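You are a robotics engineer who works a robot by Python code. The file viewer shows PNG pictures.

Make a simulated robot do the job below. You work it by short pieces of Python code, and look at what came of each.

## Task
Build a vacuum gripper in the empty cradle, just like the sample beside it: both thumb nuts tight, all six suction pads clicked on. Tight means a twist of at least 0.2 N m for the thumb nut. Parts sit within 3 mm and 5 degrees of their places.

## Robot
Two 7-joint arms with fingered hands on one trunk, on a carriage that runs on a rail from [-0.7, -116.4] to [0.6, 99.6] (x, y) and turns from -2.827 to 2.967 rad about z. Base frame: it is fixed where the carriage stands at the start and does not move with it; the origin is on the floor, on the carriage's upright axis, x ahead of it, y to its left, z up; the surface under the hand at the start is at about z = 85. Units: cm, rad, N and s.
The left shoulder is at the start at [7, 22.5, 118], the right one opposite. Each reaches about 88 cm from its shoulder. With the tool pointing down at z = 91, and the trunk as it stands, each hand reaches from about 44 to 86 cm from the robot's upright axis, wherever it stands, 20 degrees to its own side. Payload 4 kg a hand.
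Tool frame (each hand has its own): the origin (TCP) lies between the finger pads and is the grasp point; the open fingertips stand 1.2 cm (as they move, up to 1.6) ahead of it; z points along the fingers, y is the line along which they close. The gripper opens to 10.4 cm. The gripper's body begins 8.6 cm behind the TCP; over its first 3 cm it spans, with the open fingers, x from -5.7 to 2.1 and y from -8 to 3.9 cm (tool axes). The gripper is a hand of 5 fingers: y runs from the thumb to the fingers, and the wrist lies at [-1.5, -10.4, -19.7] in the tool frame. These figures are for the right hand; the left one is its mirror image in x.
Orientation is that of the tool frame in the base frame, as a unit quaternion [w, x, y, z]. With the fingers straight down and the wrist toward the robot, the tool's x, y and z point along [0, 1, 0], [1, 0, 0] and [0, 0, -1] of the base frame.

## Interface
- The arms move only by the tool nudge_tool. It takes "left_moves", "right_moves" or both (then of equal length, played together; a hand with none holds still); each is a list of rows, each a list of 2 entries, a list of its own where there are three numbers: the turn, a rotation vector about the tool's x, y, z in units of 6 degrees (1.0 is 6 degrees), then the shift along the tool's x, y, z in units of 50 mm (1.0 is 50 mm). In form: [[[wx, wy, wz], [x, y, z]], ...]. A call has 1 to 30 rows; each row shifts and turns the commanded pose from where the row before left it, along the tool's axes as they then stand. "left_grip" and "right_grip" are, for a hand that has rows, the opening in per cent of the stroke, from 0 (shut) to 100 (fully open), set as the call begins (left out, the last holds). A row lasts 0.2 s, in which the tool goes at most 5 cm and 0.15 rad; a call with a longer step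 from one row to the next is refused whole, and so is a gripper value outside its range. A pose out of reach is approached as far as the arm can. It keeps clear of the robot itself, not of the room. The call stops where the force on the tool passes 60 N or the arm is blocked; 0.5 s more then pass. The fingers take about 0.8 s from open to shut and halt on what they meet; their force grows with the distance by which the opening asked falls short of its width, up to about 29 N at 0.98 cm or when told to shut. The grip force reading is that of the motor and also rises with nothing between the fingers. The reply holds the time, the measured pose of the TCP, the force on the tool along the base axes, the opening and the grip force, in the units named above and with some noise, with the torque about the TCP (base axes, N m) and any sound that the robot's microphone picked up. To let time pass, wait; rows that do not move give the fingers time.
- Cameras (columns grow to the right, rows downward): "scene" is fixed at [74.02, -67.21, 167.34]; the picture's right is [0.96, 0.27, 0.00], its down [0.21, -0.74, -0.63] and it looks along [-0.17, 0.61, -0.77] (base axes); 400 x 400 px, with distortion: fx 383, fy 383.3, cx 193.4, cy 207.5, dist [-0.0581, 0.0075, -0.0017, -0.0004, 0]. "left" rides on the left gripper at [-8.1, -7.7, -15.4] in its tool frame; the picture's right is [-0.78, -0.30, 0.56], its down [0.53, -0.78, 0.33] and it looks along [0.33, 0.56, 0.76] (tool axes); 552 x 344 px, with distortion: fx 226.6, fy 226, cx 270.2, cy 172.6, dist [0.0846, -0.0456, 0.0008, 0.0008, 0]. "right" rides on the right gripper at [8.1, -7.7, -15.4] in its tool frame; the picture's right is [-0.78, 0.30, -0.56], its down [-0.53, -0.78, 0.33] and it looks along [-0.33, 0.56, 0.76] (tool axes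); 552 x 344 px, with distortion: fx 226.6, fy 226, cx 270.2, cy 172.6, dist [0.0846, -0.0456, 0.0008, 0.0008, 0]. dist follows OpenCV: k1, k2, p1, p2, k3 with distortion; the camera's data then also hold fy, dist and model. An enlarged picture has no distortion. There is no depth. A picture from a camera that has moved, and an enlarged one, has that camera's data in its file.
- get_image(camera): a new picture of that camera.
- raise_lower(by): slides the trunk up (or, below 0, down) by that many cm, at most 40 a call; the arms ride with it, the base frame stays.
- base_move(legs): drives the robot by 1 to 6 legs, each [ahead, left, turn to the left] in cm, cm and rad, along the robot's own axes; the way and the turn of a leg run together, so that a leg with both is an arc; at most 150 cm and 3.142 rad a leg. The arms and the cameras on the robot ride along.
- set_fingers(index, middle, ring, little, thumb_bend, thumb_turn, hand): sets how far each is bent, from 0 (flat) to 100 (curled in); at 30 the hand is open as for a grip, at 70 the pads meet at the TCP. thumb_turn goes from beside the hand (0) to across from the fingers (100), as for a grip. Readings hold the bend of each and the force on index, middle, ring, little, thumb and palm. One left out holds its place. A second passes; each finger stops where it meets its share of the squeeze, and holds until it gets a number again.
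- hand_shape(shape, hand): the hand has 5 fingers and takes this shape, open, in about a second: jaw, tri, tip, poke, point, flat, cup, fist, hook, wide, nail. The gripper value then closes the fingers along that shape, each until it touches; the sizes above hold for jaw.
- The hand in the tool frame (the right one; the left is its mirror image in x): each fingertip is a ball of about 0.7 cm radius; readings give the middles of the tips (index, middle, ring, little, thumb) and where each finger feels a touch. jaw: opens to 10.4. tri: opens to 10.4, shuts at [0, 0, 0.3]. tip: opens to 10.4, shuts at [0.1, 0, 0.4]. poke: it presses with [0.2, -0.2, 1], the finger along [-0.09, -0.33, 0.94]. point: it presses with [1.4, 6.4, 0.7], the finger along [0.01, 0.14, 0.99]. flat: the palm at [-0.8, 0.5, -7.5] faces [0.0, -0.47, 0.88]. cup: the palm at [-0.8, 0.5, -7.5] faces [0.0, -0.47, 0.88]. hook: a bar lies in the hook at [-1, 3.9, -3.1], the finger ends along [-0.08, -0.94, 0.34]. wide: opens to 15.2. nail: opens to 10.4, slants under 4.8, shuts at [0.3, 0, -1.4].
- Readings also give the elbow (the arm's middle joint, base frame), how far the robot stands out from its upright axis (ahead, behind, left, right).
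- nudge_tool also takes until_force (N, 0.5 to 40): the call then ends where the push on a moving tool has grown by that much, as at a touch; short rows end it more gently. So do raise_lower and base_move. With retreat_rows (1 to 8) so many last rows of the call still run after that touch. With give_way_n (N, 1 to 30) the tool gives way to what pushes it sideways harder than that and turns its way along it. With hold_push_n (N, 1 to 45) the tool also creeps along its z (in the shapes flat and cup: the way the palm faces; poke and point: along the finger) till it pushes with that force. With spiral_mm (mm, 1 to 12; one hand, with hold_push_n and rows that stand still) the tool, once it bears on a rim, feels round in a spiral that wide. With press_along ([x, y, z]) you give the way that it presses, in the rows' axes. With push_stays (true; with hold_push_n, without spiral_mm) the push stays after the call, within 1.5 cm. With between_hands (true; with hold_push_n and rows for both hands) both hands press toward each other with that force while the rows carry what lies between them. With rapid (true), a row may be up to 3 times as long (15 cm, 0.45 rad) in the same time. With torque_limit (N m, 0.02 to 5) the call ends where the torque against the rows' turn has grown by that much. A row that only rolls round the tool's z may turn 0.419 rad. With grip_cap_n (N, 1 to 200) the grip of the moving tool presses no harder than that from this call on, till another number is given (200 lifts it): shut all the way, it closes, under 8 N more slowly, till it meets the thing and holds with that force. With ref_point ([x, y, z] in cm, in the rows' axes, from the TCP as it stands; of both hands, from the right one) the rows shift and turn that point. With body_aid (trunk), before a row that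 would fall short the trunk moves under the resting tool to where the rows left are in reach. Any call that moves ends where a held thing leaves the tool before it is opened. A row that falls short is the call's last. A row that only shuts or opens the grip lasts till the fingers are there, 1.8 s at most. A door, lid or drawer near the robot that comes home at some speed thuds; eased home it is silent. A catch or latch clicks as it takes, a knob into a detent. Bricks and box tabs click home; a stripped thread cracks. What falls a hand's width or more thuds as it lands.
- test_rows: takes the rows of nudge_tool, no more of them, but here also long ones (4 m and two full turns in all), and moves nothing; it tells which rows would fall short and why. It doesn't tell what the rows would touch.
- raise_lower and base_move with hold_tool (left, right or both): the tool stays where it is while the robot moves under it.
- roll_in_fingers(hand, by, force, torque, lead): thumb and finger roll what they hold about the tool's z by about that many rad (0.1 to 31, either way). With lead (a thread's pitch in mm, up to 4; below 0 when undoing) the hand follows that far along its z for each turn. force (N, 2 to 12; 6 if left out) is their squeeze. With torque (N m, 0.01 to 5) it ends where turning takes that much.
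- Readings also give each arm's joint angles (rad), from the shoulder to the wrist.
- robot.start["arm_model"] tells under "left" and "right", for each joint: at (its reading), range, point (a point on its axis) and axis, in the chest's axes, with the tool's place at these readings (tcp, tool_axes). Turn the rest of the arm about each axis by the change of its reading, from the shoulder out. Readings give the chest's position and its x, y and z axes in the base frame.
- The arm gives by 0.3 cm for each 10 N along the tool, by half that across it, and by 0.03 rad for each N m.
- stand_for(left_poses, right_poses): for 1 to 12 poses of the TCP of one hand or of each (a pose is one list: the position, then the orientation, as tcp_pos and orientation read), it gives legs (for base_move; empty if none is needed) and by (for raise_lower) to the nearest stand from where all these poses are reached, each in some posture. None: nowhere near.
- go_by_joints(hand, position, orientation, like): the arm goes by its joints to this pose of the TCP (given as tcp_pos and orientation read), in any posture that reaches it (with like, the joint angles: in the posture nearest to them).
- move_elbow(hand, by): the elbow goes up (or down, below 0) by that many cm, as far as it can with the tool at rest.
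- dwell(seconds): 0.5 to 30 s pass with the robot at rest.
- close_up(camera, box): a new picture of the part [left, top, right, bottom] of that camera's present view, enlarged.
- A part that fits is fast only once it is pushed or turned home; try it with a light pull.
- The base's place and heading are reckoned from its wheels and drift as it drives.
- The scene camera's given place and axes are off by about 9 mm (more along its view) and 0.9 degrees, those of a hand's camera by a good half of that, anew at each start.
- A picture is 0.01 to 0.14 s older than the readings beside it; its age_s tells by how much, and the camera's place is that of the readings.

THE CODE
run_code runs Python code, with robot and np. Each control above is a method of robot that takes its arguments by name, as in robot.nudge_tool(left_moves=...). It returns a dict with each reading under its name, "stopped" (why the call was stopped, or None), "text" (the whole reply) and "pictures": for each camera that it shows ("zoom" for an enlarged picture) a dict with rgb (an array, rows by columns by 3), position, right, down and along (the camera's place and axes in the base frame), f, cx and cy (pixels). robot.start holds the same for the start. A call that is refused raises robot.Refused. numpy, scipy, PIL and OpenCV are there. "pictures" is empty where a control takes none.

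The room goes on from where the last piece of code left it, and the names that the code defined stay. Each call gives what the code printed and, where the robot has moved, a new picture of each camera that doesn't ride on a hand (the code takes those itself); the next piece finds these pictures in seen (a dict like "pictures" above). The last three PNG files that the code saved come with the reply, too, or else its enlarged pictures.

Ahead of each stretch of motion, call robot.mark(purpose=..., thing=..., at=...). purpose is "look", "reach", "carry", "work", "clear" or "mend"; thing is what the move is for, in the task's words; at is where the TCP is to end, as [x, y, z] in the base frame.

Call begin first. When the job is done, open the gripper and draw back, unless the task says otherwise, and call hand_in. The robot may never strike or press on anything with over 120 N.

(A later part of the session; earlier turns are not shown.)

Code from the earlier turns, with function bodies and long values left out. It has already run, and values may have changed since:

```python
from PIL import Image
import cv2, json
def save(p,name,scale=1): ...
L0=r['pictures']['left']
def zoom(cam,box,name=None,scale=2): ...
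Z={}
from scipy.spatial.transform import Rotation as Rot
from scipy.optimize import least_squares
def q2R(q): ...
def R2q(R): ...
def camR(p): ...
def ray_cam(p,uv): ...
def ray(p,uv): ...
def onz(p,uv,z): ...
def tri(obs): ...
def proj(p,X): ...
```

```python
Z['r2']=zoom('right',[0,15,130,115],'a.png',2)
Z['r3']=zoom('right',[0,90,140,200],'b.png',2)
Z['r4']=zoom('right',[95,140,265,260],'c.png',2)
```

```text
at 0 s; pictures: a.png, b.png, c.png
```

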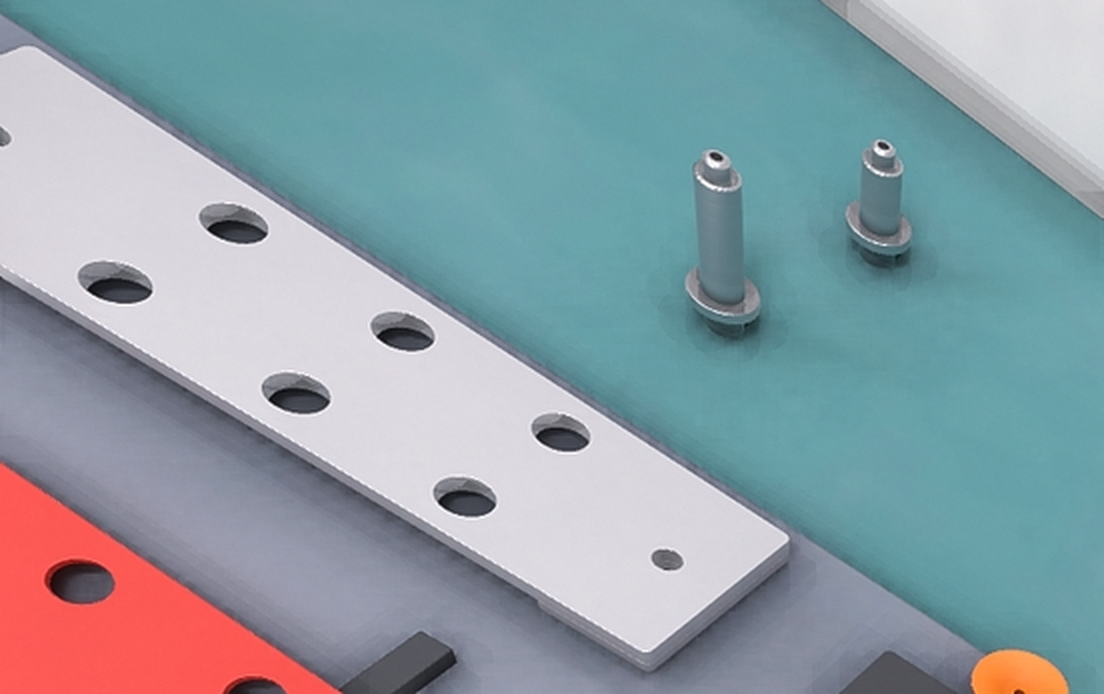

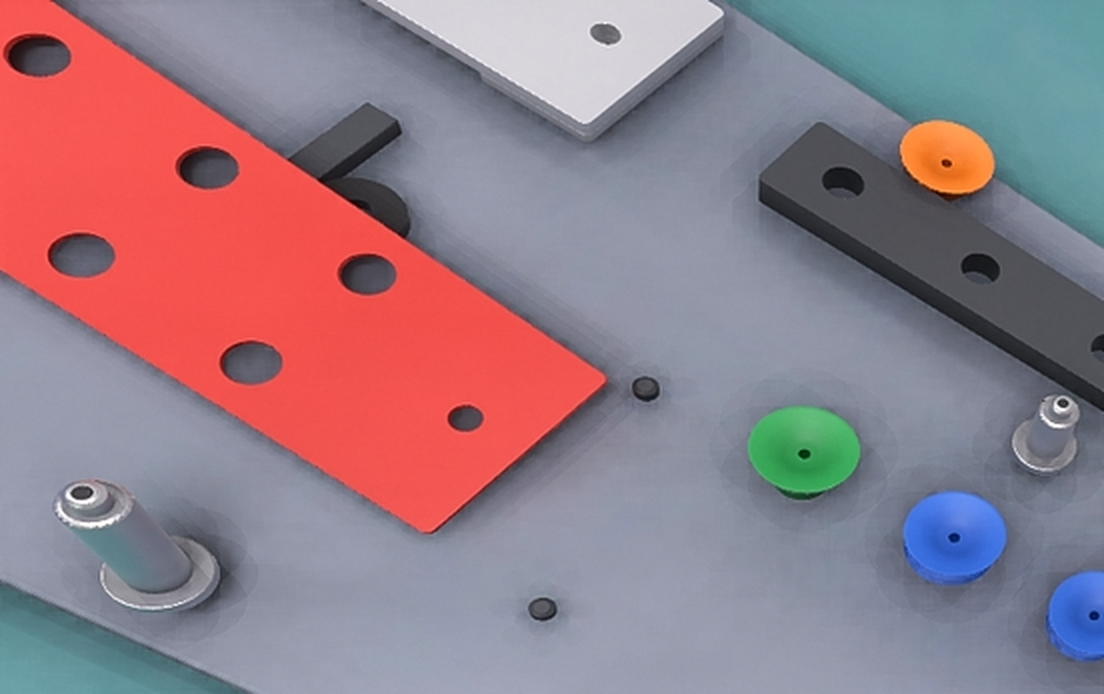

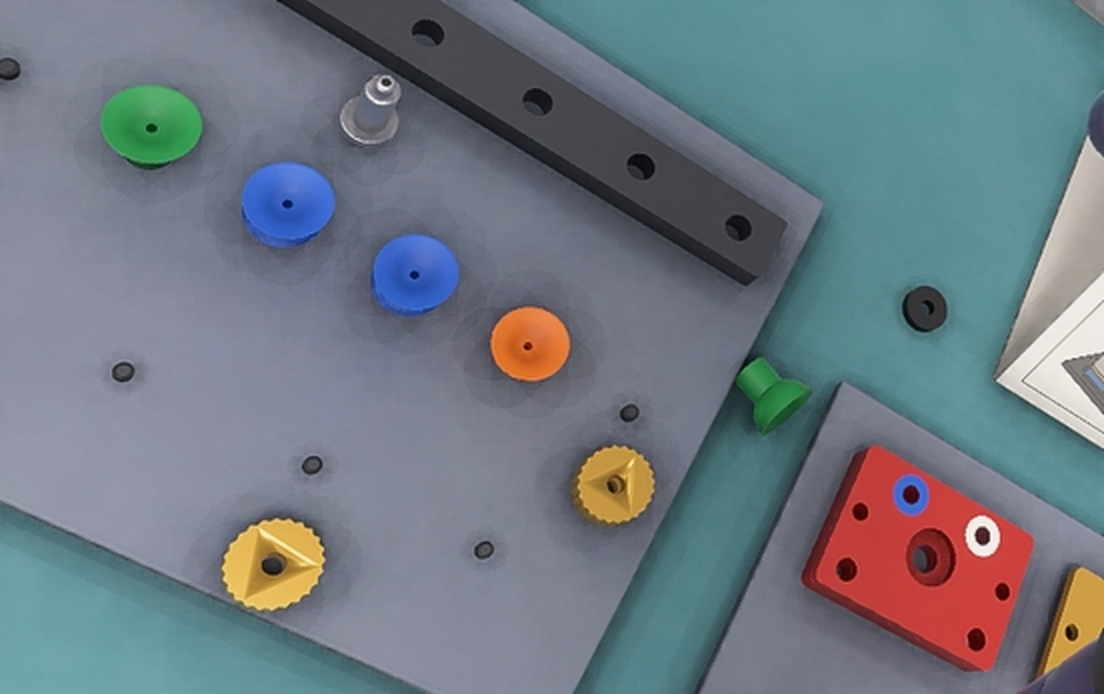

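```python
OBS=[]  # (cam, pic, name, uv, sigma px)
def addobs(cam,p,scale,d,sig=0.6):
    for n,(u,v) in d.items(): OBS.append((cam,p,n,np.array([(u+0.5)/scale-0.5,(v+0.5)/scale-0.5]),sig))
addobs('scene',Z['s3'],2.5,dict(wA=(785,198),w1n=(705,284),w1f=(817,306),w2n=(679,385),w2f=(793,408),w3n=(652,490),w3f=(768,514),wB=(683,614),gA=(421,263),g1n=(321,351),g1f=(427,366),g2n=(272,450),g2f=(380,466),g3n=(221,554),g3f=(330,571),gB=(222,672)))
addobs('left',Z['l1'],2,dict(wA=(250,522),w1f=(348,403),w1n=(403,494),w2f=(479,323),w2n=(541,414),w3f=(618,238),w3n=(690,328),wB=(809,189)))
addobs('left',Z['l3'],2,dict(gA=(176,497),g1f=(298,384),g1n=(363,501),g2f=(464,321),g2n=(539,441),g3f=(648,251),g3n=(733,376),gB=(901,236)))
addobs('right',Z['r2'],2,dict(w1f=(233,223),w1n=(115,282),w2f=(403,331),w2n=(296,393),w3f=(561,432),w3n=(465,496),wB=(667,559),L1=(716,157),S1=(883,146)))
addobs('right',Z['r3'],2,dict(g1f=(37,55),g2f=(207,167),g2n=(81,255),g3f=(367,274),g3n=(251,362),gB=(465,418),wB=(605,33),G1=(804,454),B1=(954,537),O1=(946,163),S2=(1062,403),L0=(83,492),r1=(843,182),r2=(980,268)))
addobs('right',Z['r4'],2,dict(G1=(151,128),B1=(287,204),B2=(414,274),O2=(527,346),S2=(385,82),r3=(428,32),r4=(537,101),r5=(640,166),r6=(738,228)))
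addobs('scene',Z['s4'],2.5,dict(G1=(563,103),B1=(526,222),B2=(486,349),O2=(444,495),O1=(930,122),S2=(664,209),r1=(856,59),r2=(828,175),r3=(798,298),r4=(766,428),r5=(733,566),r6=(697,713)))
addobs('scene',Z['s5'],2.5,dict(L1=(526,117),S1=(713,224)))
addobs('scene',Z['s2'],2.5,dict(b1n=(665,368),b1f=(774,401),b2n=(585,467),b2f=(694,502),b3n=(501,571),b3f=(612,607),bAt=(783,190),bBt=(449,603),L0=(589,799)))
addobs('left',Z['l2'],2,dict(b1f=(245,356),b1n=(287,492),b2f=(412,344),b2n=(463,488),b3f=(601,330),b3n=(665,484),bAt=(90,461),bBt=(915,433)))
addobs('scene',Z['s1'],2.5,dict(sB1=(457,116),sG1=(587,145),sOn=(407,321),sOf=(537,352),sB3=(444,426),sStud=(335,657),sScrew=(316,879)))
addobs('right',Z['r1'],2,dict(sB1=(22,564),sG1=(196,359),sOn=(319,602),sOf=(455,420),sB3=(653,505),sStud=(790,617),sScrew=(902,614)))
CAL={c:np.zeros(6) for c in ['scene','left','right']}
def corr(p,cam,cal=None):
    c=(cal or CAL)[cam]; R=camR(p); q=dict(p)
    R2=R@Rot.from_rotvec(c[:3]).as_matrix()
    q['position']=np.array(p['position'])+R@c[3:]; q['right'],q['down'],q['along']=R2.T
    return q
PRI={'scene':(0.009,0.6),'left':(0.0055,0.32),'right':(0.0055,0.32)}
def BA(extra=None,verbose=True):
    global CAL,PT
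    names=sorted({o[2] for o in OBS}); names=[n for n in names if sum(o[2]==n for o in OBS)>=2]
    ob=[o for o in OBS if o[2] in names]
    X0=np.array([tri([(corr(o[1],o[0]),o[3]) for o in ob if o[2]==n])[0] for n in names])
    cams=['scene','left','right']
    ci=np.array([cams.index(o[0]) for o in ob]); pi=np.array([names.index(o[2]) for o in ob])
    Rg=np.array([camR(o[1]) for o in ob]); Pg=np.array([o[1]['position'] for o in ob])
    nn=np.array([ray_cam(o[1],o[3])[0,:2] for o in ob]); w=np.array([o[1]['f']/o[4] for o in ob])
    def f(x):
        C=x[:18].reshape(3,6); X=x[18:].reshape(-1,3)
        dR=Rot.from_rotvec(C[:,:3]).as_matrix()
        Xc=np.einsum('nji,nj->ni',Rg,X[pi]-Pg)-C[ci,3:]
        Xc=np.einsum('nji,nj->ni',dR[ci],Xc)
        r=((Xc[:,:2]/Xc[:,2:]-nn)*w[:,None]).ravel()
        pr=np.concatenate([np.r_[C[i,:3]/PRI[c][0],C[i,3:]/PRI[c][1]] for i,c in enumerate(cams)])
        ex=extra(dict(zip(names,X)),dict(zip(cams,C))) if extra else []
        return np.r_[r,pr,ex]
    s=least_squares(f,np.r_[np.concatenate([CAL[c] for c in cams]),X0.ravel()],loss='soft_l1',f_scale=2)
    CAL={c:s.x[6*i:6*i+6] for i,c in enumerate(cams)}; PT=dict(zip(names,s.x[18:].reshape(-1,3)))
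    r=s.fun[:2*len(ob)].reshape(-1,2)
    cov=np.linalg.inv(s.jac.T@s.jac); sd=np.sqrt(np.diag(cov))
    if verbose:
        print('rms',r.std())
        for i,c in enumerate(cams): print(c,CAL[c],'+-',sd[6*i:6*i+6])
        for o,e in zip(ob,r):
            if np.linalg.norm(e)>3: print('big',o[0],o[2],e)
    return s
s=BA()
for n,X in PT.items(): print(n,X)
```

```text
rms 0.17870522679233986
scene [-0.004  0.004  0.007  0.318  0.308  0.846] +- [0.004 0.004 0.004 0.368 0.402 0.662]
left [-0.003 -0.004 -0.    -0.139  0.012  0.292] +- [0.004 0.005 0.004 0.272 0.272 0.29 ]
right [ 0.001  0.004 -0.001  0.389  0.246 -0.338] +- [0.004 0.004 0.003 0.281 0.253 0.257]
B1 [ 63.137 -17.313  86.857]
B2 [ 63.108 -21.761  86.831]
G1 [ 63.171 -12.86   86.855]
L0 [53.545 -4.498 91.814]
L1 [80.824  3.618 91.023]
O1 [ 74.138 -10.1    86.15 ]
O2 [ 63.052 -26.21   86.077]
S1 [86.717  2.752 89.002]
S2 [ 67.275 -17.645  89.772]
b1f [52.815 14.107 86.568]
b1n [49.688 14.907 86.222]
b2f [51.798 10.182 86.455]
b2n [48.689 11.    86.104]
b3f [50.796  6.261 86.336]
b3n [47.668  7.074 85.954]
bAt [51.885 18.402 89.796]
bBt [47.829  2.759 89.202]
g1f [62.984  5.829 86.032]
g1n [59.83   6.189 85.359]
g2f [62.53   1.801 86.034]
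g2n [59.37   2.149 85.374]
g3f [62.062 -2.236 86.021]
g3n [58.917 -1.867 85.331]
gA [61.877 10.018 85.699]
gB [60.025 -6.089 85.677]
r1 [71.512 -8.468 86.298]
r2 [ 71.48  -12.916  86.268]
r3 [ 71.454 -17.373  86.266]
r4 [ 71.407 -21.814  86.218]
r5 [ 71.378 -26.259  86.172]
r6 [ 71.326 -30.74   86.166]
sB1 [ 38.845 -16.353  93.759]
sB3 [ 42.018 -24.48   93.747]
sG1 [ 42.088 -16.371  93.768]
sOf [ 42.053 -20.426  91.016]
sOn [ 38.824 -20.387  91.012]
sScrew [ 40.358 -31.621  85.132]
sStud [ 40.383 -28.509  89.777]
w1f [73.315 10.798 86.268]
w1n [70.064 10.811 86.271]
w2f [73.276  6.715 86.279]
w2n [70.037  6.761 86.248]
w3f [73.241  2.673 86.266]
w3n [70.004  2.704 86.252]
wA [71.733 14.855 86.265]
wB [71.589 -1.371 86.263]
at 0 s; pictures: none, as the robot has not moved
```

```python
def U(uv,s): return [(uv[0]+0.5)/s-0.5,(uv[1]+0.5)/s-0.5]
def T2(*a):
    return tri([(corr(Z[k],{'s':'scene','l':'left','r':'right'}[k[0]]),U(uv,2.5 if k[0]=='s' else 2)) for k,uv in a])
def OZ(k,uv,z): return onz(corr(Z[k],{'s':'scene','l':'left','r':'right'}[k[0]]),U(uv,2.5 if k[0]=='s' else 2),z)
print('gasket corners')
for a in [(('s3',(351,218)),('l3',(171,617))),(('s3',(529,239)),('l3',(77,423))),(('s3',(305,731)),('l3',(899,95)),('r3',(608,378))),(('s3',(107,696)),('l3',(1077,323)),('r3',(429,535)))]: print(T2(*a))
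print('white corners')
for a in [(('s3',(699,146)),('l1',(250,633))),(('s3',(889,182)),('l1',(167,472))),(('s3',(780,681)),('l1',(799,79)),('r2',(792,540))),(('s3',(567,635)),('l1',(949,234)),('r2',(646,656)))]: print(T2(*a))
print('white bottom',T2(('s3',(567,657)),('r2',(650,673))))
print('blue corners')
for a in [(('s2',(733,227)),('l2',(90,545))),(('s2',(919,277)),('l2',(37,325))),(('s2',(537,772)),('l2',(877,250)))]: print(T2(*a))
print('blue bottom',T2(('s2',(542,817)),('l2',(848,241))))
print('bar mid top far',T2(('s3',(507,522)),('l3',(423,182)),('r3',(369,102))),T2(('s3',(503,535)),('r3',(399,117))),'bottom',T2(('s3',(502,555)),('r3',(402,130))))
print('bar top',T2(('s3',(436,187)),('l3',(79,561))),T2(('s3',(430,202)),('l3',(99,552))))
print('mat corner',T2(('s3',(944,96)),('l1',(33,550))),T2(('s4',(815,875)),('r4',(824,201))))
print('pegs',T2(('s4',(327,181)),('r4',(123,371))),T2(('s4',(267,347)),('r4',(312,464))))
print('nuts',T2(('s4',(153,325)),('r4',(273,565))),T2(('s4',(295,630)),('r4',(615,484))))
print('washer',T2(('s6',(188,523)),('r4',(925,308))))
print('sample cradle corner',T2(('s1',(459,953)),('r1',(1008,464))), 'white',T2(('s1',(446,790)),('r1',(921,486))),T2(('s1',(753,131)),('r1',(20,177))))
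for uv in [(290,173),(541,217),(404,205),(311,207),(470,233),(256,224),(498,268)]: print(uv,OZ('s2',uv,85.0))
for uv in [(162,878),(459,953),(316,879)]: print(uv,OZ('s1',uv,85.0))
```

```text
gasket corners
(array([59.338, 11.852, 85.077]), [0.05, 0.05])
(array([64.777, 11.212, 86.282]), [0.04, 0.04])
(array([62.639, -7.894, 86.268]), [0.08, 0.05, 0.04])
(array([57.139, -7.263, 85.064]), [0.03, 0.01, 0.04])
white corners
(array([68.876, 16.355, 86.212]), [0.06, 0.06])
(array([74.606, 16.373, 86.225]), [0.0, 0.0])
(array([74.426, -2.934, 86.181]), [0.05, 0.02, 0.06])
(array([68.727, -2.865, 86.197]), [0.01, 0.03, 0.02])
white bottom (array([68.784, -2.851, 85.219]), [0.03, 0.03])
blue corners
(array([49.939, 20.562, 86.253]), [0.02, 0.02])
(array([55.374, 19.06 , 87.069]), [0.02, 0.02])
(array([50.57 ,  0.585, 86.326]), [0.02, 0.02])
blue bottom (array([50.713,  0.601, 84.705]), [0.07, 0.07])
bar mid top far (array([66.184,  0.585, 86.256]), [0.19, 0.17, 0.19]) (array([66.312,  0.244, 85.968]), [0.05, 0.05]) bottom (array([66.361,  0.334, 85.063]), [0.0, 0.0])
bar top (array([61.569, 13.186, 85.653]), [0.08, 0.08]) (array([61.541, 12.582, 85.613]), [0.06, 0.06])
mat corner (array([75.673, 21.88 , 84.844]), [0.06, 0.06]) (array([ 75.275, -33.706,  84.786]), [0.02, 0.02])
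pegs (array([ 56.66 , -16.449,  85.217]), [0.01, 0.01]) (array([ 56.612, -22.5  ,  85.226]), [0.01, 0.01])
nuts (array([ 53.357, -23.2  ,  86.173]), [0.04, 0.04]) (array([ 60.193, -31.259,  86.134]), [0.0, 0.0])
washer (array([ 73.693, -40.035,  84.384]), [0.0, 0.0])
sample cradle corner (array([ 44.012, -32.312,  84.726]), [0.03, 0.03]) white (array([ 43.228, -29.991,  87.714]), [0.06, 0.06]) (array([ 43.34 , -10.827,  87.933]), [0.02, 0.02])
(290, 173) [37.303 20.889 85.   ]
(541, 217) [44.45  20.963 85.   ]
(404, 205) [40.717 20.457 85.   ]
(311, 207) [38.305 19.72  85.   ]
(470, 233) [42.787 19.845 85.   ]
(256, 224) [37.09  18.679 85.   ]
(498, 268) [43.93 18.71 85.  ]
(162, 878) [ 36.922 -32.455  85.   ]
(459, 953) [ 44.14  -32.417  85.   ]
(316, 879) [ 40.292 -31.566  85.   ]
at 0 s; pictures: none, as the robot has not moved
```

```python
AM=robot.start['arm_model']
def fk(h,q,full=False):
    m=AM[h]; R=np.eye(3); t=np.zeros(3); pts=[]
    for i in range(7):
        a=np.array(m['axis'][i]); a=a/np.linalg.norm(a); p=np.array(m['point'][i])
        pts.append(R@p+t)
        Ri=Rot.from_rotvec(a*(q[i]-m['at'][i])).as_matrix()
        t=t+R@(p-Ri@p); R=R@Ri
    P=R@np.array(m['tcp'])+t; RR=R@np.array(m['tool_axes']).T
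    return (P,RR,pts) if full else (P,RR)
def Rdown(yaw=0):  # yaw about base z, deg
    return Rot.from_euler('z',yaw,degrees=True).as_matrix()@np.array([[0,1,0],[1,0,0],[0,0,-1.]])
def ik(h,P,R,chest=(0.07,-0.02,117.9),head=0,q0=None,n=1,margin=0.03):
    m=AM[h]; lo,hi=np.array(m['range']).T; lo=lo+margin; hi=hi-margin
    Rc=Rot.from_euler('z',head).as_matrix(); Pl=Rc.T@(np.array(P)-chest); Rl=Rc.T@R
    best=None; rng=np.random.default_rng(0)
    for k in range(n):
        qq=np.clip(np.array(q0 if q0 is not None else m['at']),lo+1e-3,hi-1e-3) if k==0 else rng.uniform(lo,hi)
        def f(q):
            p,r=fk(h,q); return np.r_[p-Pl,30*Rot.from_matrix(r@Rl.T).as_rotvec(),0.01*(q-qq)]
        s=least_squares(f,qq,bounds=(lo,hi),max_nfev=60)
        e=np.linalg.norm(s.fun[:6])
        if best is None or e<best[0]: best=(e,s.x)
        if e<0.05: break
    return best
def pose(P,R): return [float(v) for v in P]+[float(v) for v in R2q(R)]
for h in ['left','right']:
    for P in [(40.4,9,88),(40.4,9,98),(50,10.6,86),(87,2.7,89),(89,-13,90),(73.7,-40,85)]:
        try:
            r=robot.stand_for(**{h+'_poses':[pose(P,Rdown(0))]})
            print(h,P,r['text'] if 'text' in r else r)
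        except Exception as e: print(h,P,e)
```

```text
left (40.4, 9, 88) legs: []
by: 0.0
left (40.4, 9, 98) legs: []
by: 0.0
left (50, 10.6, 86) legs: []
by: 0.0
left (87, 2.7, 89) legs: [[0.0, 0.0, -1.047]]
by: -10.0
left (89, -13, 90) legs: [[-0.05, -8.09, 0.0], [0.0, 0.0, -1.047]]
by: -10.0
left (73.7, -40, 85) legs: [[-0.18, -30.58, 0.0], [0.0, 0.0, -0.524]]
by: -10.0
right (40.4, 9, 88) legs: []
by: 0.0
right (40.4, 9, 98) legs: []
by: 0.0
right (50, 10.6, 86) legs: []
by: 0.0
right (87, 2.7, 89) legs: [[0.0, 0.0, 1.047]]
by: -10.0
right (89, -13, 90) legs: [[0.0, 0.0, 1.047]]
by: -10.0
right (73.7, -40, 85) legs: [[-0.04, -6.82, 0.0], [0.0, 0.0, 0.262]]
by: -10.0
at 0 s; pictures: scene
```

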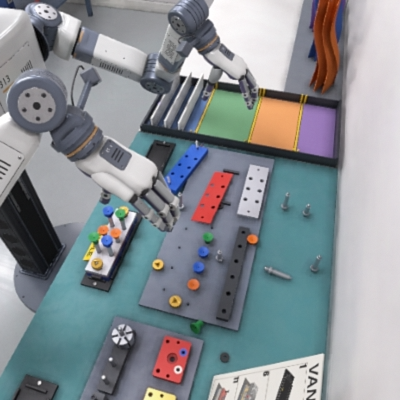

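```python
import time
t0=time.time()
def Rtool(yaw=0,pitch=0,roll=0):
    # pitch>0: fingers lean toward tool +y (outward); roll: about tool y
    return Rdown(yaw)@Rot.from_euler('x',-pitch,degrees=True).as_matrix()@Rot.from_euler('y',roll,degrees=True).as_matrix()
print(Rtool(0,20))
for h,P in [('left',(40.4,9,87)),('left',(40.4,9,98)),('right',(40.4,9,87)),('right',(40.4,9,98))]:
    for dz in [-10,0,10,20]:
        out=[]
        for yaw in [-90,-60,-30,0,30,60,90]:
            e,q=ik(h,P,Rtool(yaw),chest=(0.07,0,117.9+dz),n=1)
            out.append('%4.1f'%e)
        print(h,P,dz,out)
print(time.time()-t0)
for h,P in [('left',(86.7,2.7,88.5)),('right',(89,-13,90))]:
    for dz in [-20,-10,0,10]:
        out=[]
        for yaw,pitch in [(-15,0),(0,0),(15,0),(0,10),(0,20),(0,30)]:
            e,q=ik(h,P,Rtool(yaw,pitch),chest=(0.07,0,117.9+dz),n=1)
            out.append('%4.1f'%e)
        print(h,P,dz,out)
```

```text
[[ 0.     0.94   0.342]
 [ 1.     0.     0.   ]
 [ 0.     0.342 -0.94 ]]
left (40.4, 9, 87) -10 [' 0.0', ' 0.0', ' 0.0', ' 0.0', ' 0.0', ' 0.0', '12.7']
left (40.4, 9, 87) 0 [' 0.0', ' 0.0', ' 0.0', ' 0.0', ' 0.0', ' 0.9', ' 7.4']
left (40.4, 9, 87) 10 [' 0.0', ' 0.0', ' 0.0', ' 0.0', ' 0.0', ' 0.0', ' 2.0']
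left (40.4, 9, 87) 20 [' 0.0', ' 0.0', ' 0.0', ' 0.0', ' 0.0', ' 0.0', ' 0.0']
left (40.4, 9, 98) -10 [' 0.0', ' 0.0', ' 0.0', ' 0.0', ' 0.0', ' 0.0', '18.5']
left (40.4, 9, 98) 0 [' 0.0', ' 0.0', ' 0.0', ' 0.0', ' 0.0', ' 0.0', '13.2']
left (40.4, 9, 98) 10 [' 0.0', ' 0.0', ' 0.0', ' 0.0', ' 0.0', ' 1.5', ' 7.9']
left (40.4, 9, 98) 20 [' 0.0', ' 0.0', ' 0.0', ' 0.0', ' 0.0', ' 0.0', ' 2.6']
right (40.4, 9, 87) -10 [' 0.0', ' 0.0', ' 0.0', ' 0.0', ' 0.0', ' 0.0', ' 2.2']
right (40.4, 9, 87) 0 [' 0.0', ' 0.0', ' 0.0', ' 0.0', ' 0.0', ' 0.0', ' 0.7']
right (40.4, 9, 87) 10 [' 0.0', ' 0.0', ' 0.0', ' 0.0', ' 0.0', ' 0.0', ' 0.0']
right (40.4, 9, 87) 20 [' 0.0', ' 0.0', ' 0.0', ' 0.0', ' 0.0', ' 0.0', ' 0.0']
right (40.4, 9, 98) -10 [' 0.0', ' 0.0', ' 0.0', ' 0.0', ' 0.0', ' 0.0', ' 3.0']
right (40.4, 9, 98) 0 [' 0.0', ' 0.0', ' 0.0', ' 0.0', ' 0.0', ' 0.0', ' 2.3']
right (40.4, 9, 98) 10 [' 0.0', ' 0.0', ' 0.0', ' 0.0', ' 0.0', ' 0.0', ' 0.9']
right (40.4, 9, 98) 20 [' 0.0', ' 0.0', ' 0.0', ' 0.0', ' 0.0', ' 0.0', ' 0.0']
24.013363122940063
left (86.7, 2.7, 88.5) -20 [' 5.2', ' 5.1', ' 5.7', ' 2.4', ' 0.0', ' 0.0']
left (86.7, 2.7, 88.5) -10 [' 4.7', ' 4.6', ' 5.2', ' 2.0', ' 0.0', ' 0.0']
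left (86.7, 2.7, 88.5) 0 [' 5.3', ' 5.3', ' 5.8', ' 3.0', ' 1.0', ' 0.0']
left (86.7, 2.7, 88.5) 10 [' 7.3', ' 7.2', ' 7.8', ' 5.3', ' 3.8', ' 3.0']
right (89, -13, 90) -20 [' 5.8', ' 5.6', ' 6.9', ' 2.8', ' 0.1', ' 0.0']
right (89, -13, 90) -10 [' 5.2', ' 4.9', ' 6.2', ' 2.2', ' 0.0', ' 0.0']
right (89, -13, 90) 0 [' 5.7', ' 5.4', ' 6.5', ' 3.0', ' 0.9', ' 0.0']
right (89, -13, 90) 10 [' 7.4', ' 7.2', ' 8.0', ' 5.1', ' 3.5', ' 2.5']
at 0 s; pictures: none, as the robot has not moved
```

```python
for i in range(3):
    r=robot.get_image(camera='left'); print(list(r.keys()), r['pictures']['left']['position'])
print(r['text'])
for head in [20,25,30,35]:
  for dz in [-5,0,5]:
    out=[]
    for h,P,yaw in [('right',(86.7,2.7,88.5),15),('right',(89,-13,90),5),('right',(89,-13,100),5),('right',(40.4,9,87),0),('right',(40.4,9,100),0),('right',(73.7,-40,85),-20),('left',(45,28,100),-90)]:
        e,q=ik(h,P,Rtool(yaw),chest=(0.07,0,117.9+dz),head=np.radians(head),n=1,q0=None)
        out.append('%4.1f'%e)
    print(head,dz,out)
Z['s9']=zoom('scene',[135,70,235,170],'a.png',2.5)
Z['l4']=zoom('left',[200,120,360,320],'b.png',2)
Z['r5']=zoom('right',[220,130,380,320],'c.png',2)
```

```text
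['stopped', 'text', 'taken', 'pictures'] [ 52.96   7.28 123.93]
['stopped', 'text', 'taken', 'pictures'] [ 52.96   7.28 123.93]
['stopped', 'text', 'taken', 'pictures'] [ 52.96   7.28 123.93]
taken
20 -5 [' 0.0', ' 0.0', ' 0.0', ' 0.0', ' 0.0', ' 0.0', ' 0.0']
20 0 [' 0.0', ' 0.0', ' 0.0', ' 0.0', ' 0.0', ' 0.0', ' 0.0']
20 5 [' 0.5', ' 0.0', ' 0.0', ' 0.0', ' 0.0', ' 0.0', ' 0.0']
25 -5 [' 0.0', ' 0.0', ' 0.0', ' 0.0', ' 0.0', ' 0.0', ' 0.0']
25 0 [' 0.0', ' 0.0', ' 0.0', ' 0.0', ' 0.0', ' 0.0', ' 0.0']
25 5 [' 0.0', ' 0.0', ' 0.0', ' 0.0', ' 0.0', ' 0.0', ' 0.0']
30 -5 [' 0.0', ' 0.0', ' 0.0', ' 0.0', ' 0.0', ' 0.0', ' 0.0']
30 0 [' 0.0', ' 0.0', ' 0.0', ' 0.0', ' 0.0', ' 0.0', ' 0.0']
30 5 [' 0.0', ' 0.0', ' 0.0', ' 0.0', ' 0.0', ' 0.0', ' 0.0']
35 -5 [' 0.0', ' 0.0', ' 0.0', ' 0.0', ' 0.0', ' 0.0', ' 0.0']
35 0 [' 0.0', ' 0.0', ' 0.0', ' 0.0', ' 0.4', ' 0.0', ' 0.0']
35 5 [' 0.0', ' 0.0', ' 0.0', ' 0.0', ' 0.3', ' 0.0', ' 0.0']
at 0 s; pictures: a.png, b.png, c.png
```

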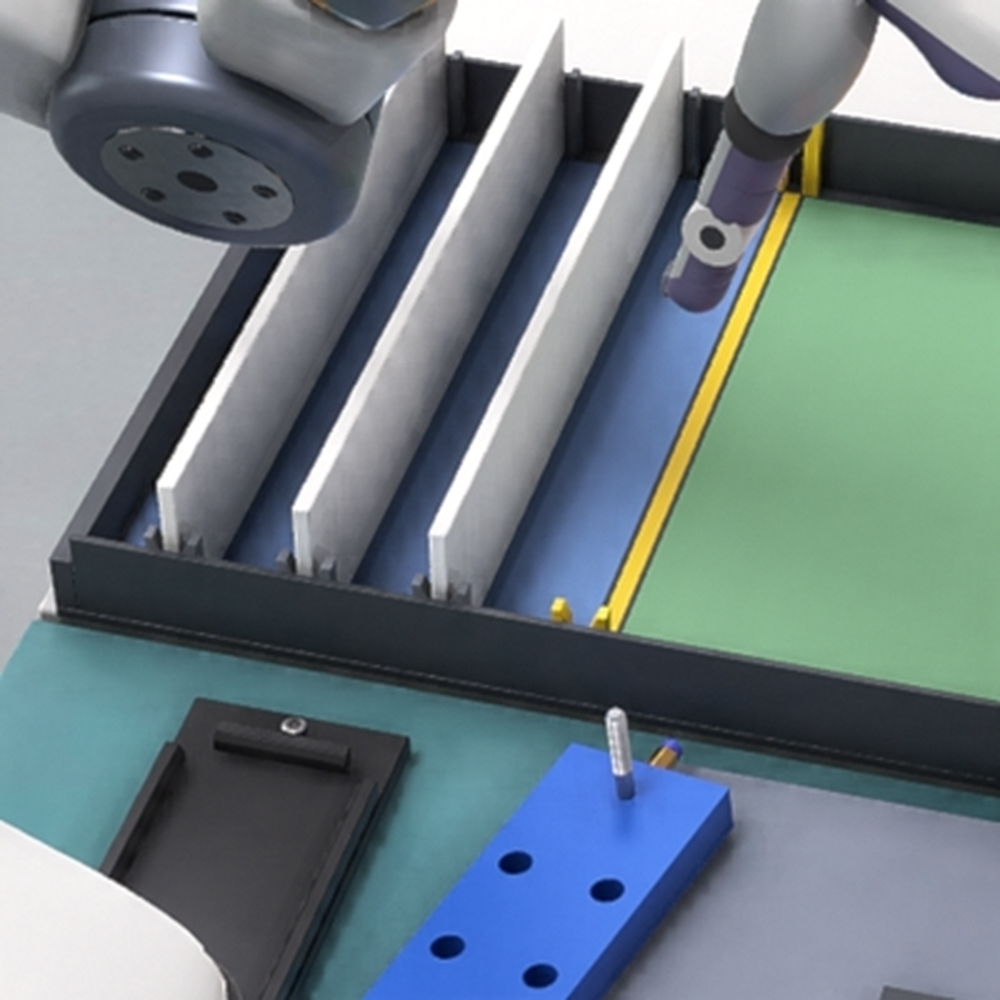

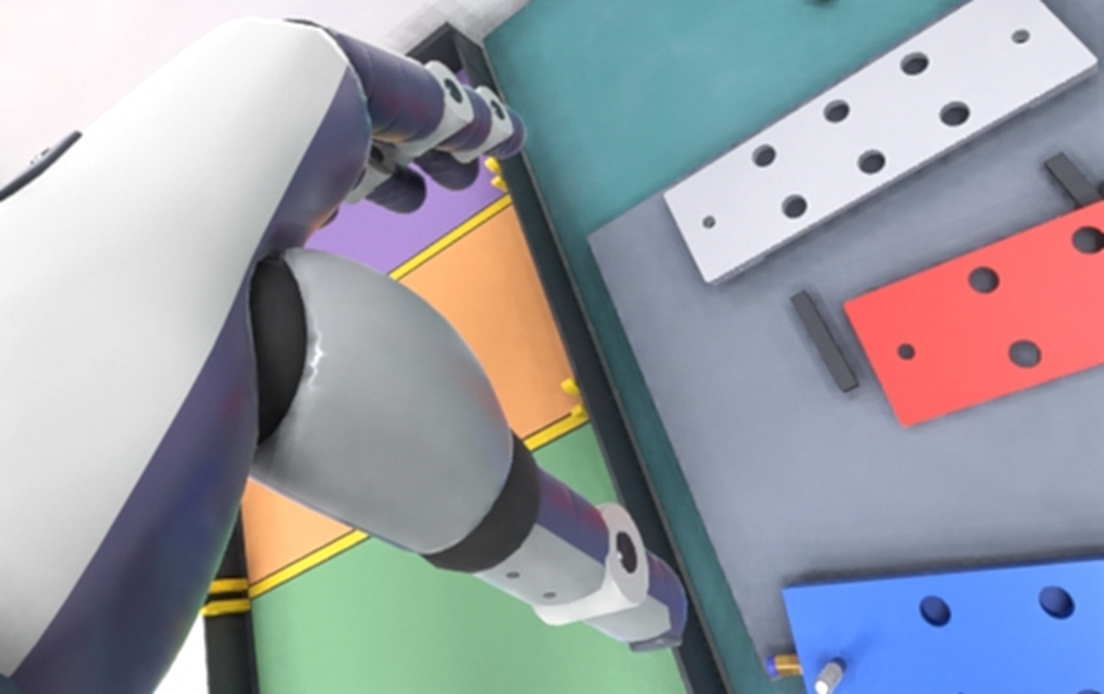

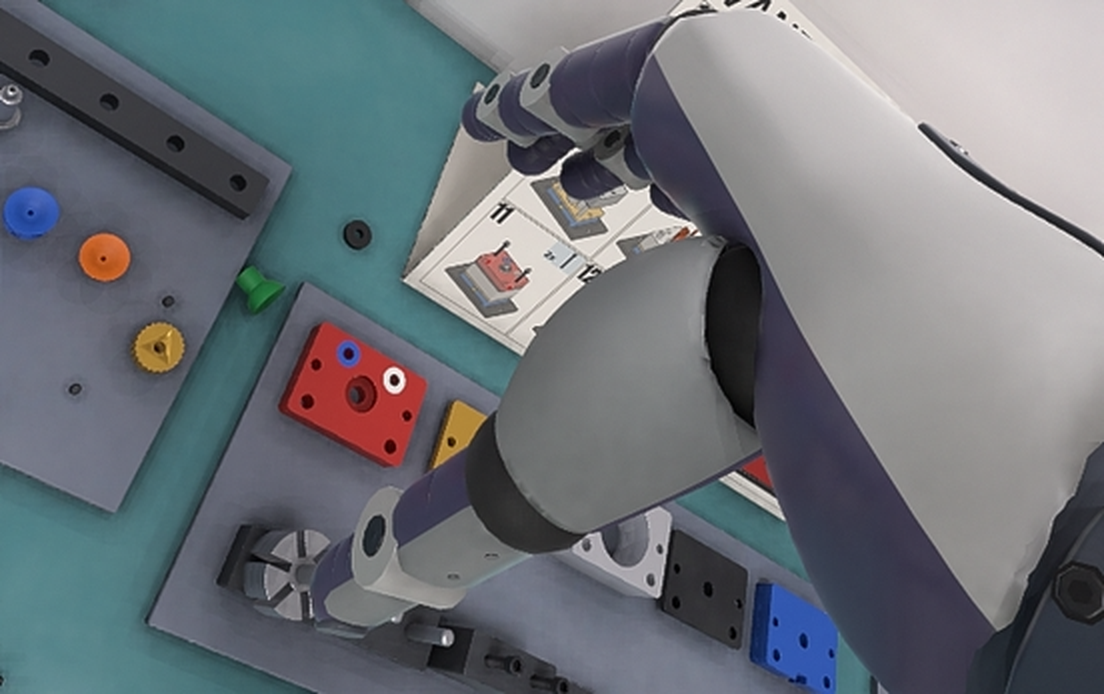

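```python
def tips_world(r,h):
    P=np.array(r[h+'_tcp_pos']);R=q2R(r[h+'_orientation']); return P+np.array(r[h+'_fingertips'])@R.T
def draw(p,cam,name,scale=2,spheres=[],pts=[],lines=[],cal=True):
    q=corr(p,cam) if cal else p
    im=np.array(Image.fromarray(np.asarray(p['rgb']).astype(np.uint8)).resize((int(p['rgb'].shape[1]*scale),int(p['rgb'].shape[0]*scale)),Image.LANCZOS))
    S=lambda uv:((np.array(uv)+0.5)*scale-0.5)
    def poly(X,col,closed):
        uv=S(proj(q,X)); 
        if np.abs(uv).max()<1e5: cv2.polylines(im,[np.round(uv*16).astype(np.int32)],closed,col,1,cv2.LINE_AA,4)
    for C,rad in spheres:
        d=C-q['position']; D=np.linalg.norm(d); d=d/D; a=np.cross(d,[0,0,1.]); a/=np.linalg.norm(a); b=np.cross(d,a)
        t=np.linspace(0,2*np.pi,60)[:,None]; poly(C-d*rad*rad/D+rad*np.sqrt(1-rad*rad/D/D)*(np.cos(t)*a+np.sin(t)*b),(255,255,0),True)
    for X in pts:
        u=S(proj(q,X)[0]); 
        if np.abs(u).max()<1e5: cv2.drawMarker(im,(int(round(u[0])),int(round(u[1]))),(255,0,255),cv2.MARKER_CROSS,10,1)
    for L in lines: poly(np.array(L),(0,255,0),False)
    Image.fromarray(im).save(name)
def circ(C,rad,n=(0,0,1)):
    n=np.array(n,float); n/=np.linalg.norm(n); a=np.cross(n,[1,0,0.] if abs(n[0])<0.9 else [0,1,0.]); a/=np.linalg.norm(a); b=np.cross(n,a)
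    t=np.linspace(0,2*np.pi,61)[:,None]; return np.array(C)+rad*(np.cos(t)*a+np.sin(t)*b)
S0=robot.start
draw(Z['l4'],'left','a.png',spheres=[(c,0.7) for c in tips_world(S0,'left')])
draw(Z['r5'],'right','b.png',spheres=[(c,0.7) for c in tips_world(S0,'right')])
draw(Z['s9'],'scene','c.png',2.5,spheres=[(c,0.7) for c in tips_world(S0,'left')])
```

```text
at 0 s; pictures: a.png, b.png, c.png
```

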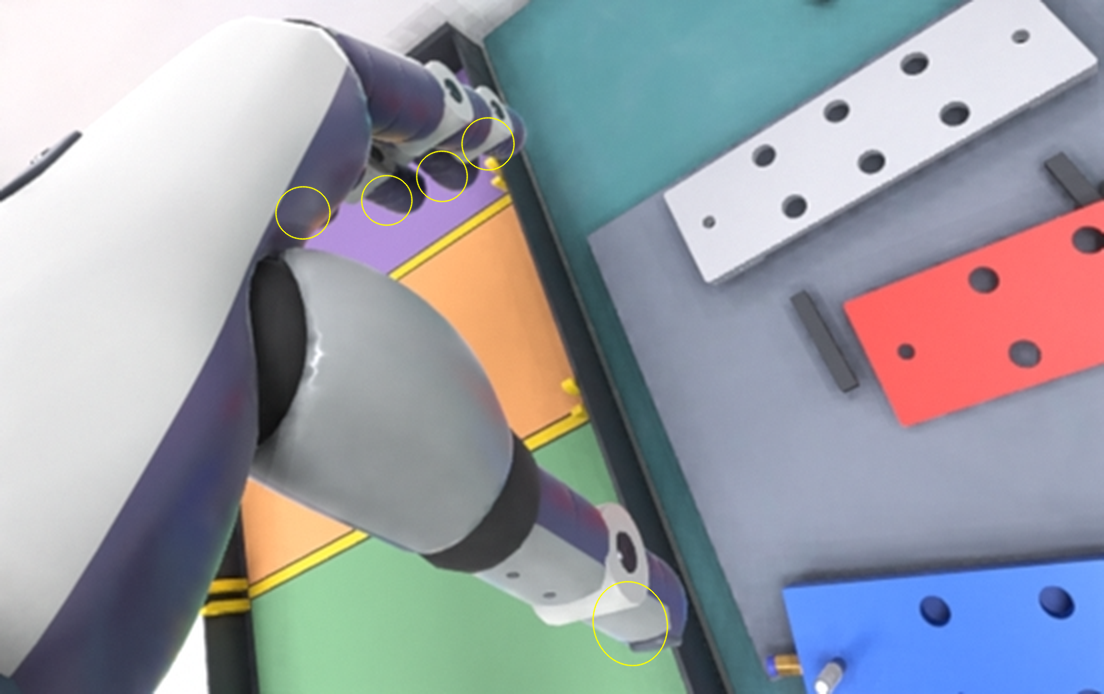

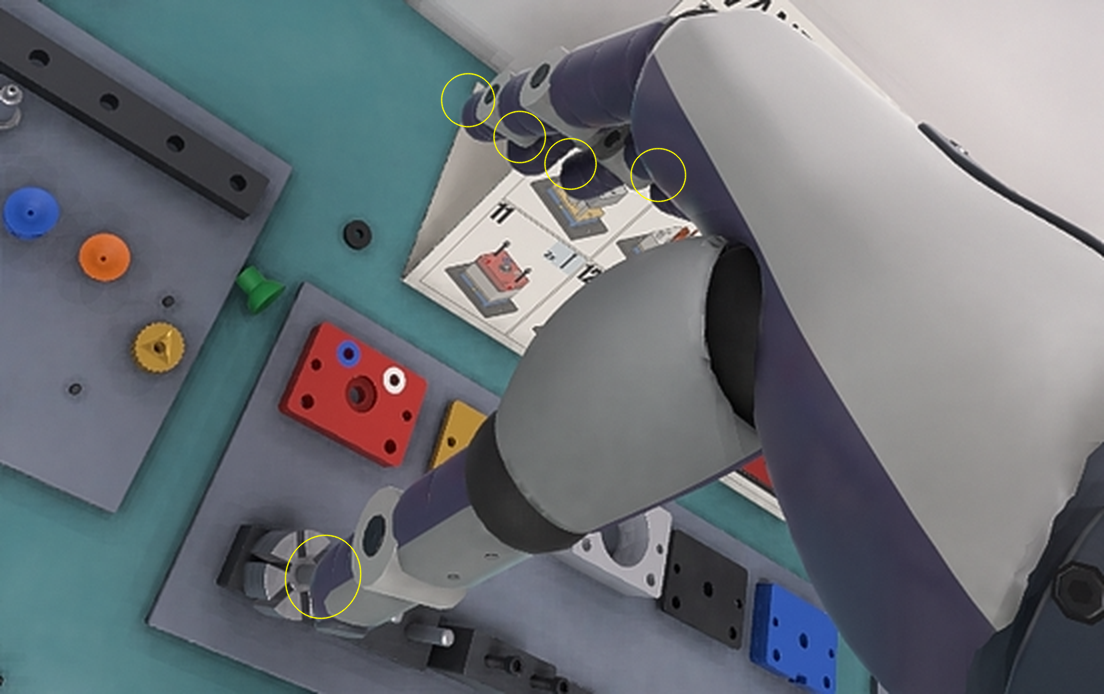

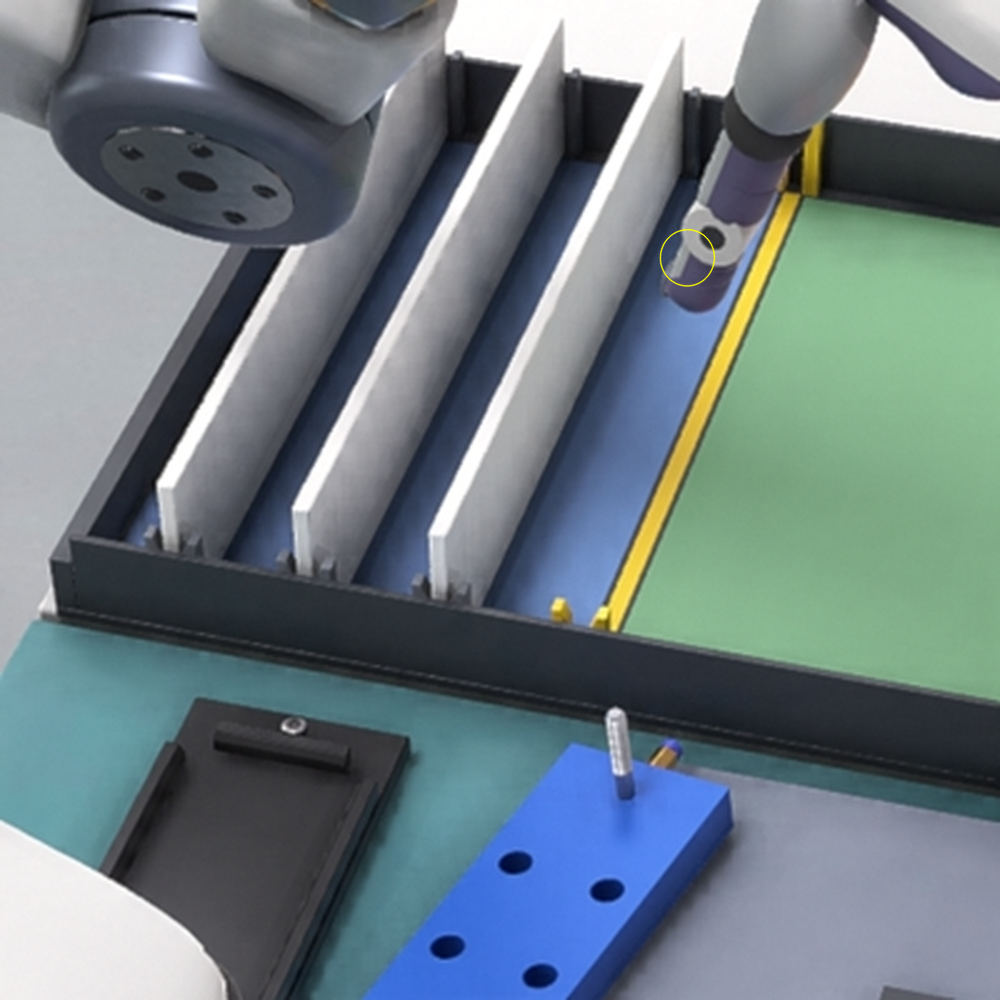

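```python
Z['l5']=zoom('left',[215,140,307,197]); Z['l6']=zoom('left',[260,265,352,322])
Z['r6']=zoom('right',[245,135,337,192]); Z['r7']=zoom('right',[205,260,297,317])
def grid(keys,name,cols=2,scale=1):
    ims=[np.asarray(Z[k]['rgb'] if isinstance(k,str) else k).astype(np.uint8) for k in keys]
    H=max(i.shape[0] for i in ims);W=max(i.shape[1] for i in ims)
    out=np.zeros((H*((len(ims)+cols-1)//cols),W*cols,3),np.uint8)
    for i,im in enumerate(ims): out[H*(i//cols):H*(i//cols)+im.shape[0],W*(i%cols):W*(i%cols)+im.shape[1]]=im
    im=Image.fromarray(out)
    if scale!=1: im=im.resize((int(im.width*scale),int(im.height*scale)),Image.LANCZOS)
    im.save(name)
g=lambda k:(255*(np.asarray(Z[k]['rgb'])/255.)**0.7)
grid([g('l5'),g('l6'),g('r6'),g('r7')],'a.png')
Z['s10']=zoom('scene',[190,60,260,130],'b.png',2.5)
for k in ['l5','l6','r6','r7']: print(k,Z[k]['f'],Z[k]['rgb'].shape)
```

```text
l5 1364.5 (347, 552, 3)
l6 1388.5 (347, 552, 3)
r6 1368.4 (347, 552, 3)
r7 1380.4 (347, 552, 3)
at 0 s; pictures: a.png, b.png
```

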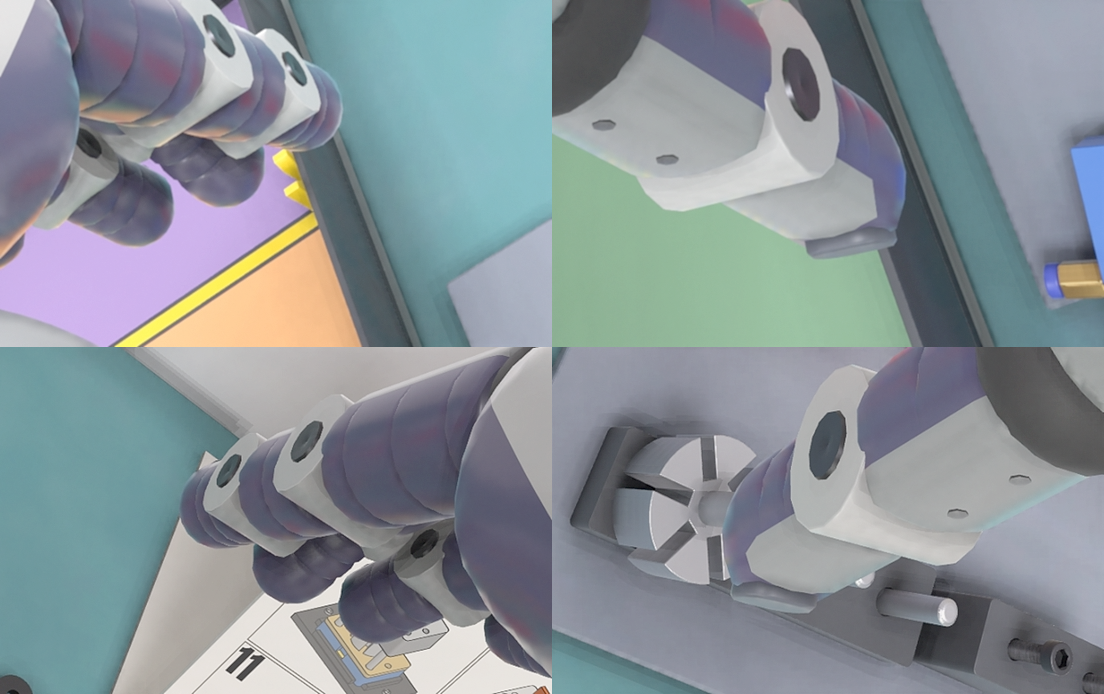

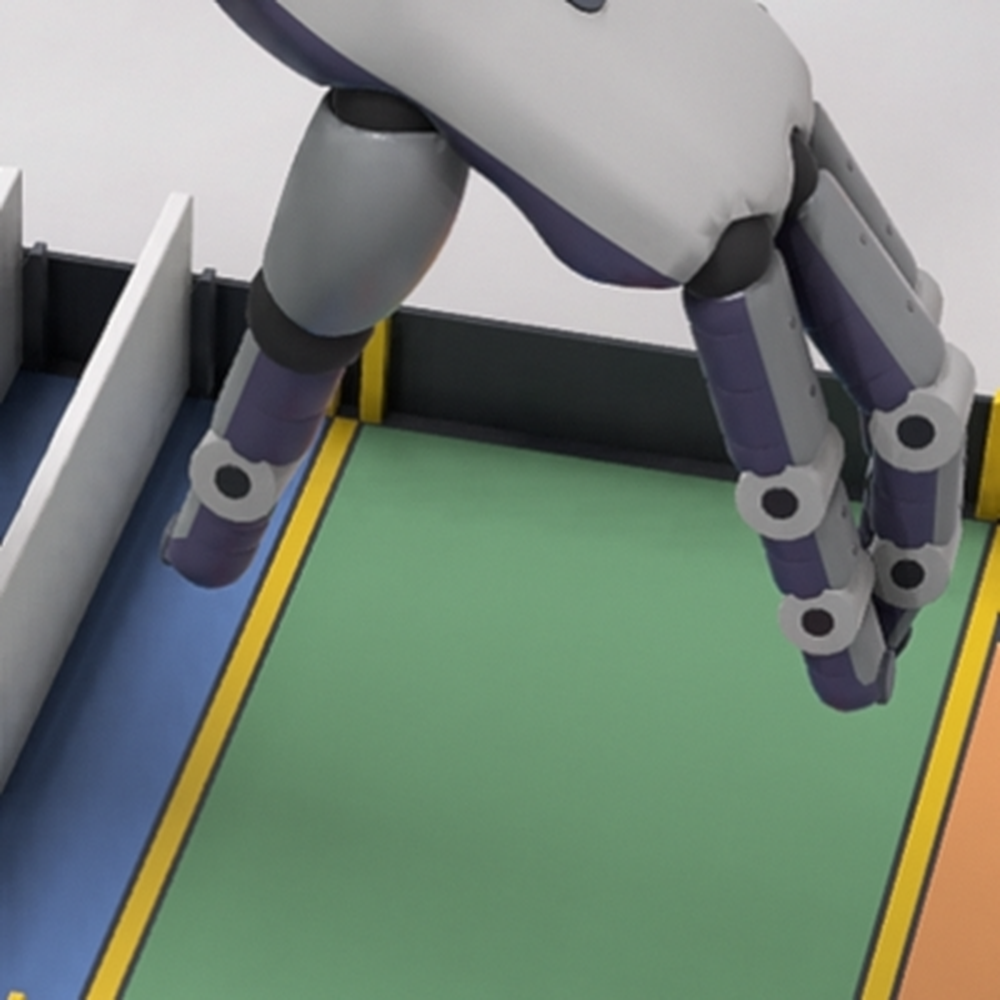

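```python
def orth(M):
    u,s,vt=np.linalg.svd(M); return u@vt
MOUNT={'right':(np.array([8.1,-7.7,-15.4]),orth(np.array([[-0.776,0.296,-0.556],[-0.535,-0.777,0.333],[-0.334,0.556,0.761]]).T)),
       'left':(np.array([-8.1,-7.7,-15.4]),orth(np.array([[-0.776,-0.296,0.556],[0.535,-0.777,0.333],[0.334,0.556,0.761]]).T))}
def toolcam(p,h):
    q=dict(p); q['position']=MOUNT[h][0]; q['right'],q['down'],q['along']=MOUNT[h][1].T; return q
KN=[] # cam, pic, X, uv, sigma cm
tp=np.array([[0.62,5.83,0.31],[-1.14,5.9,0.4],[-2.81,5.97,0.0],[0,-5.96,0.22]])
mir=np.array([-1,1,1])
for k,i,uv,sg in [('l5',0,(299,109),.06),('l5',1,(222,165),.06),('l5',2,(133,205),.06),('l6',3,(290,190),.09)]: KN.append(('left',toolcam(Z[k],'left'),tp[i]*mir,uv,sg))
for k,i,uv,sg in [('r6',0,(223,157),.06),('r6',1,(294,215),.06),('r6',2,(380,255),.06),('r7',3,(236,198),.09)]: KN.append(('right',toolcam(Z[k],'right'),tp[i],uv,sg))
PL=np.array([60.58,15.43,108.51])
KN.append(('scene',Z['s10'],PL+Rdown()@(tp[3]*mir),U((208,548),2.5),0.1))
KN.append(('scene',Z['s10'],PL+Rdown()@(tp[0]*mir),U((848,672),2.5),0.1))
KNc=None
def knres(C):
    out=[]
    for cam,R,P,X,n,sg in KNc:
        c=C[cam]; Xc=Rot.from_rotvec(c[:3]).as_matrix().T@(R.T@(X-P)-c[3:])
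        out+=list((Xc[:2]-n*Xc[2])/sg)
    return out
def prepKN():
    global KNc
    KNc=[(cam,camR(p),np.array(p['position']),X,ray_cam(p,uv)[0,:2],sg) for cam,p,X,uv,sg in KN]
prepKN()
LEVEL=[['wA','w1n','w1f','w2n','w2f','w3n','w3f','wB'],['r1','r2','r3','r4','r5','r6'],['sB1','sB3','sG1'],['B1','B2','G1']]
def extra(P,C):
    out=knres(C)
    for g in LEVEL:
        z=np.array([P[n][2] for n in g if n in P]); out+=list((z-z.mean())/0.02)
    return out
s=BA(extra); print(np.array(knres(CAL)).reshape(-1,2))
for n,X in PT.items(): print(n,X)
```

```text
rms 0.22174498630954134
scene [-0.003  0.005  0.007  0.178 -0.471  2.07 ] +- [0.002 0.003 0.003 0.256 0.247 0.227]
left [-0.006 -0.002  0.002 -0.551  0.042  0.156] +- [0.004 0.004 0.003 0.092 0.095 0.088]
right [ 0.002  0.003  0.001 -0.103 -0.103 -0.635] +- [0.003 0.003 0.002 0.076 0.082 0.11 ]
[[ 0.694 -0.474]
 [-0.081  0.136]
 [-0.507  0.882]
 [-0.499 -2.179]
 [-1.264  0.569]
 [ 0.224 -0.013]
 [ 0.636  0.284]
 [-0.201 -0.955]
 [-0.354 -1.214]
 [-0.444 -0.415]]
B1 [ 62.879 -16.63   87.635]
B2 [ 62.843 -21.018  87.633]
G1 [ 62.914 -12.242  87.635]
L0 [53.427 -4.013 92.541]
L1 [80.31   3.989 91.778]
O1 [73.719 -9.522 86.956]
O2 [ 62.79  -25.395  86.863]
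S1 [86.12   3.139 89.786]
S2 [ 66.951 -16.965  90.517]
b1f [52.719 14.355 87.374]
b1n [49.631 15.151 87.025]
b2f [51.714 10.48  87.262]
b2n [48.643 11.291 86.911]
b3f [50.724  6.61  87.145]
b3n [47.635  7.414 86.767]
bAt [51.809 18.595 90.554]
bBt [47.801  3.149 89.971]
g1f [62.738  6.181 86.85 ]
g1n [59.631  6.538 86.188]
g2f [62.289  2.21  86.849]
g2n [59.174  2.554 86.197]
g3f [61.826 -1.77  86.832]
g3n [58.726 -1.406 86.153]
gA [61.65  10.312 86.529]
gB [59.817 -5.568 86.492]
r1 [71.155 -7.886 87.024]
r2 [ 71.111 -12.285  87.023]
r3 [ 71.08  -16.68   87.022]
r4 [ 71.021 -21.068  87.019]
r5 [ 70.982 -25.458  87.016]
r6 [ 70.93  -29.873  87.016]
sB1 [ 38.945 -15.698  94.442]
sB3 [ 42.072 -23.705  94.44 ]
sG1 [ 42.138 -15.714  94.443]
sOf [ 42.106 -19.706  91.739]
sOn [ 38.926 -19.668  91.736]
sScrew [ 40.437 -30.721  85.923]
sStud [ 40.461 -27.664  90.506]
w1f [72.918 11.082 87.084]
w1n [69.716 11.096 87.084]
w2f [72.879  7.058 87.084]
w2n [69.682  7.094 87.08 ]
w3f [72.84   3.069 87.081]
w3n [69.649  3.097 87.079]
wA [71.361 15.076 87.083]
wB [71.21  -0.918 87.079]
at 0 s; pictures: none, as the robot has not moved
```

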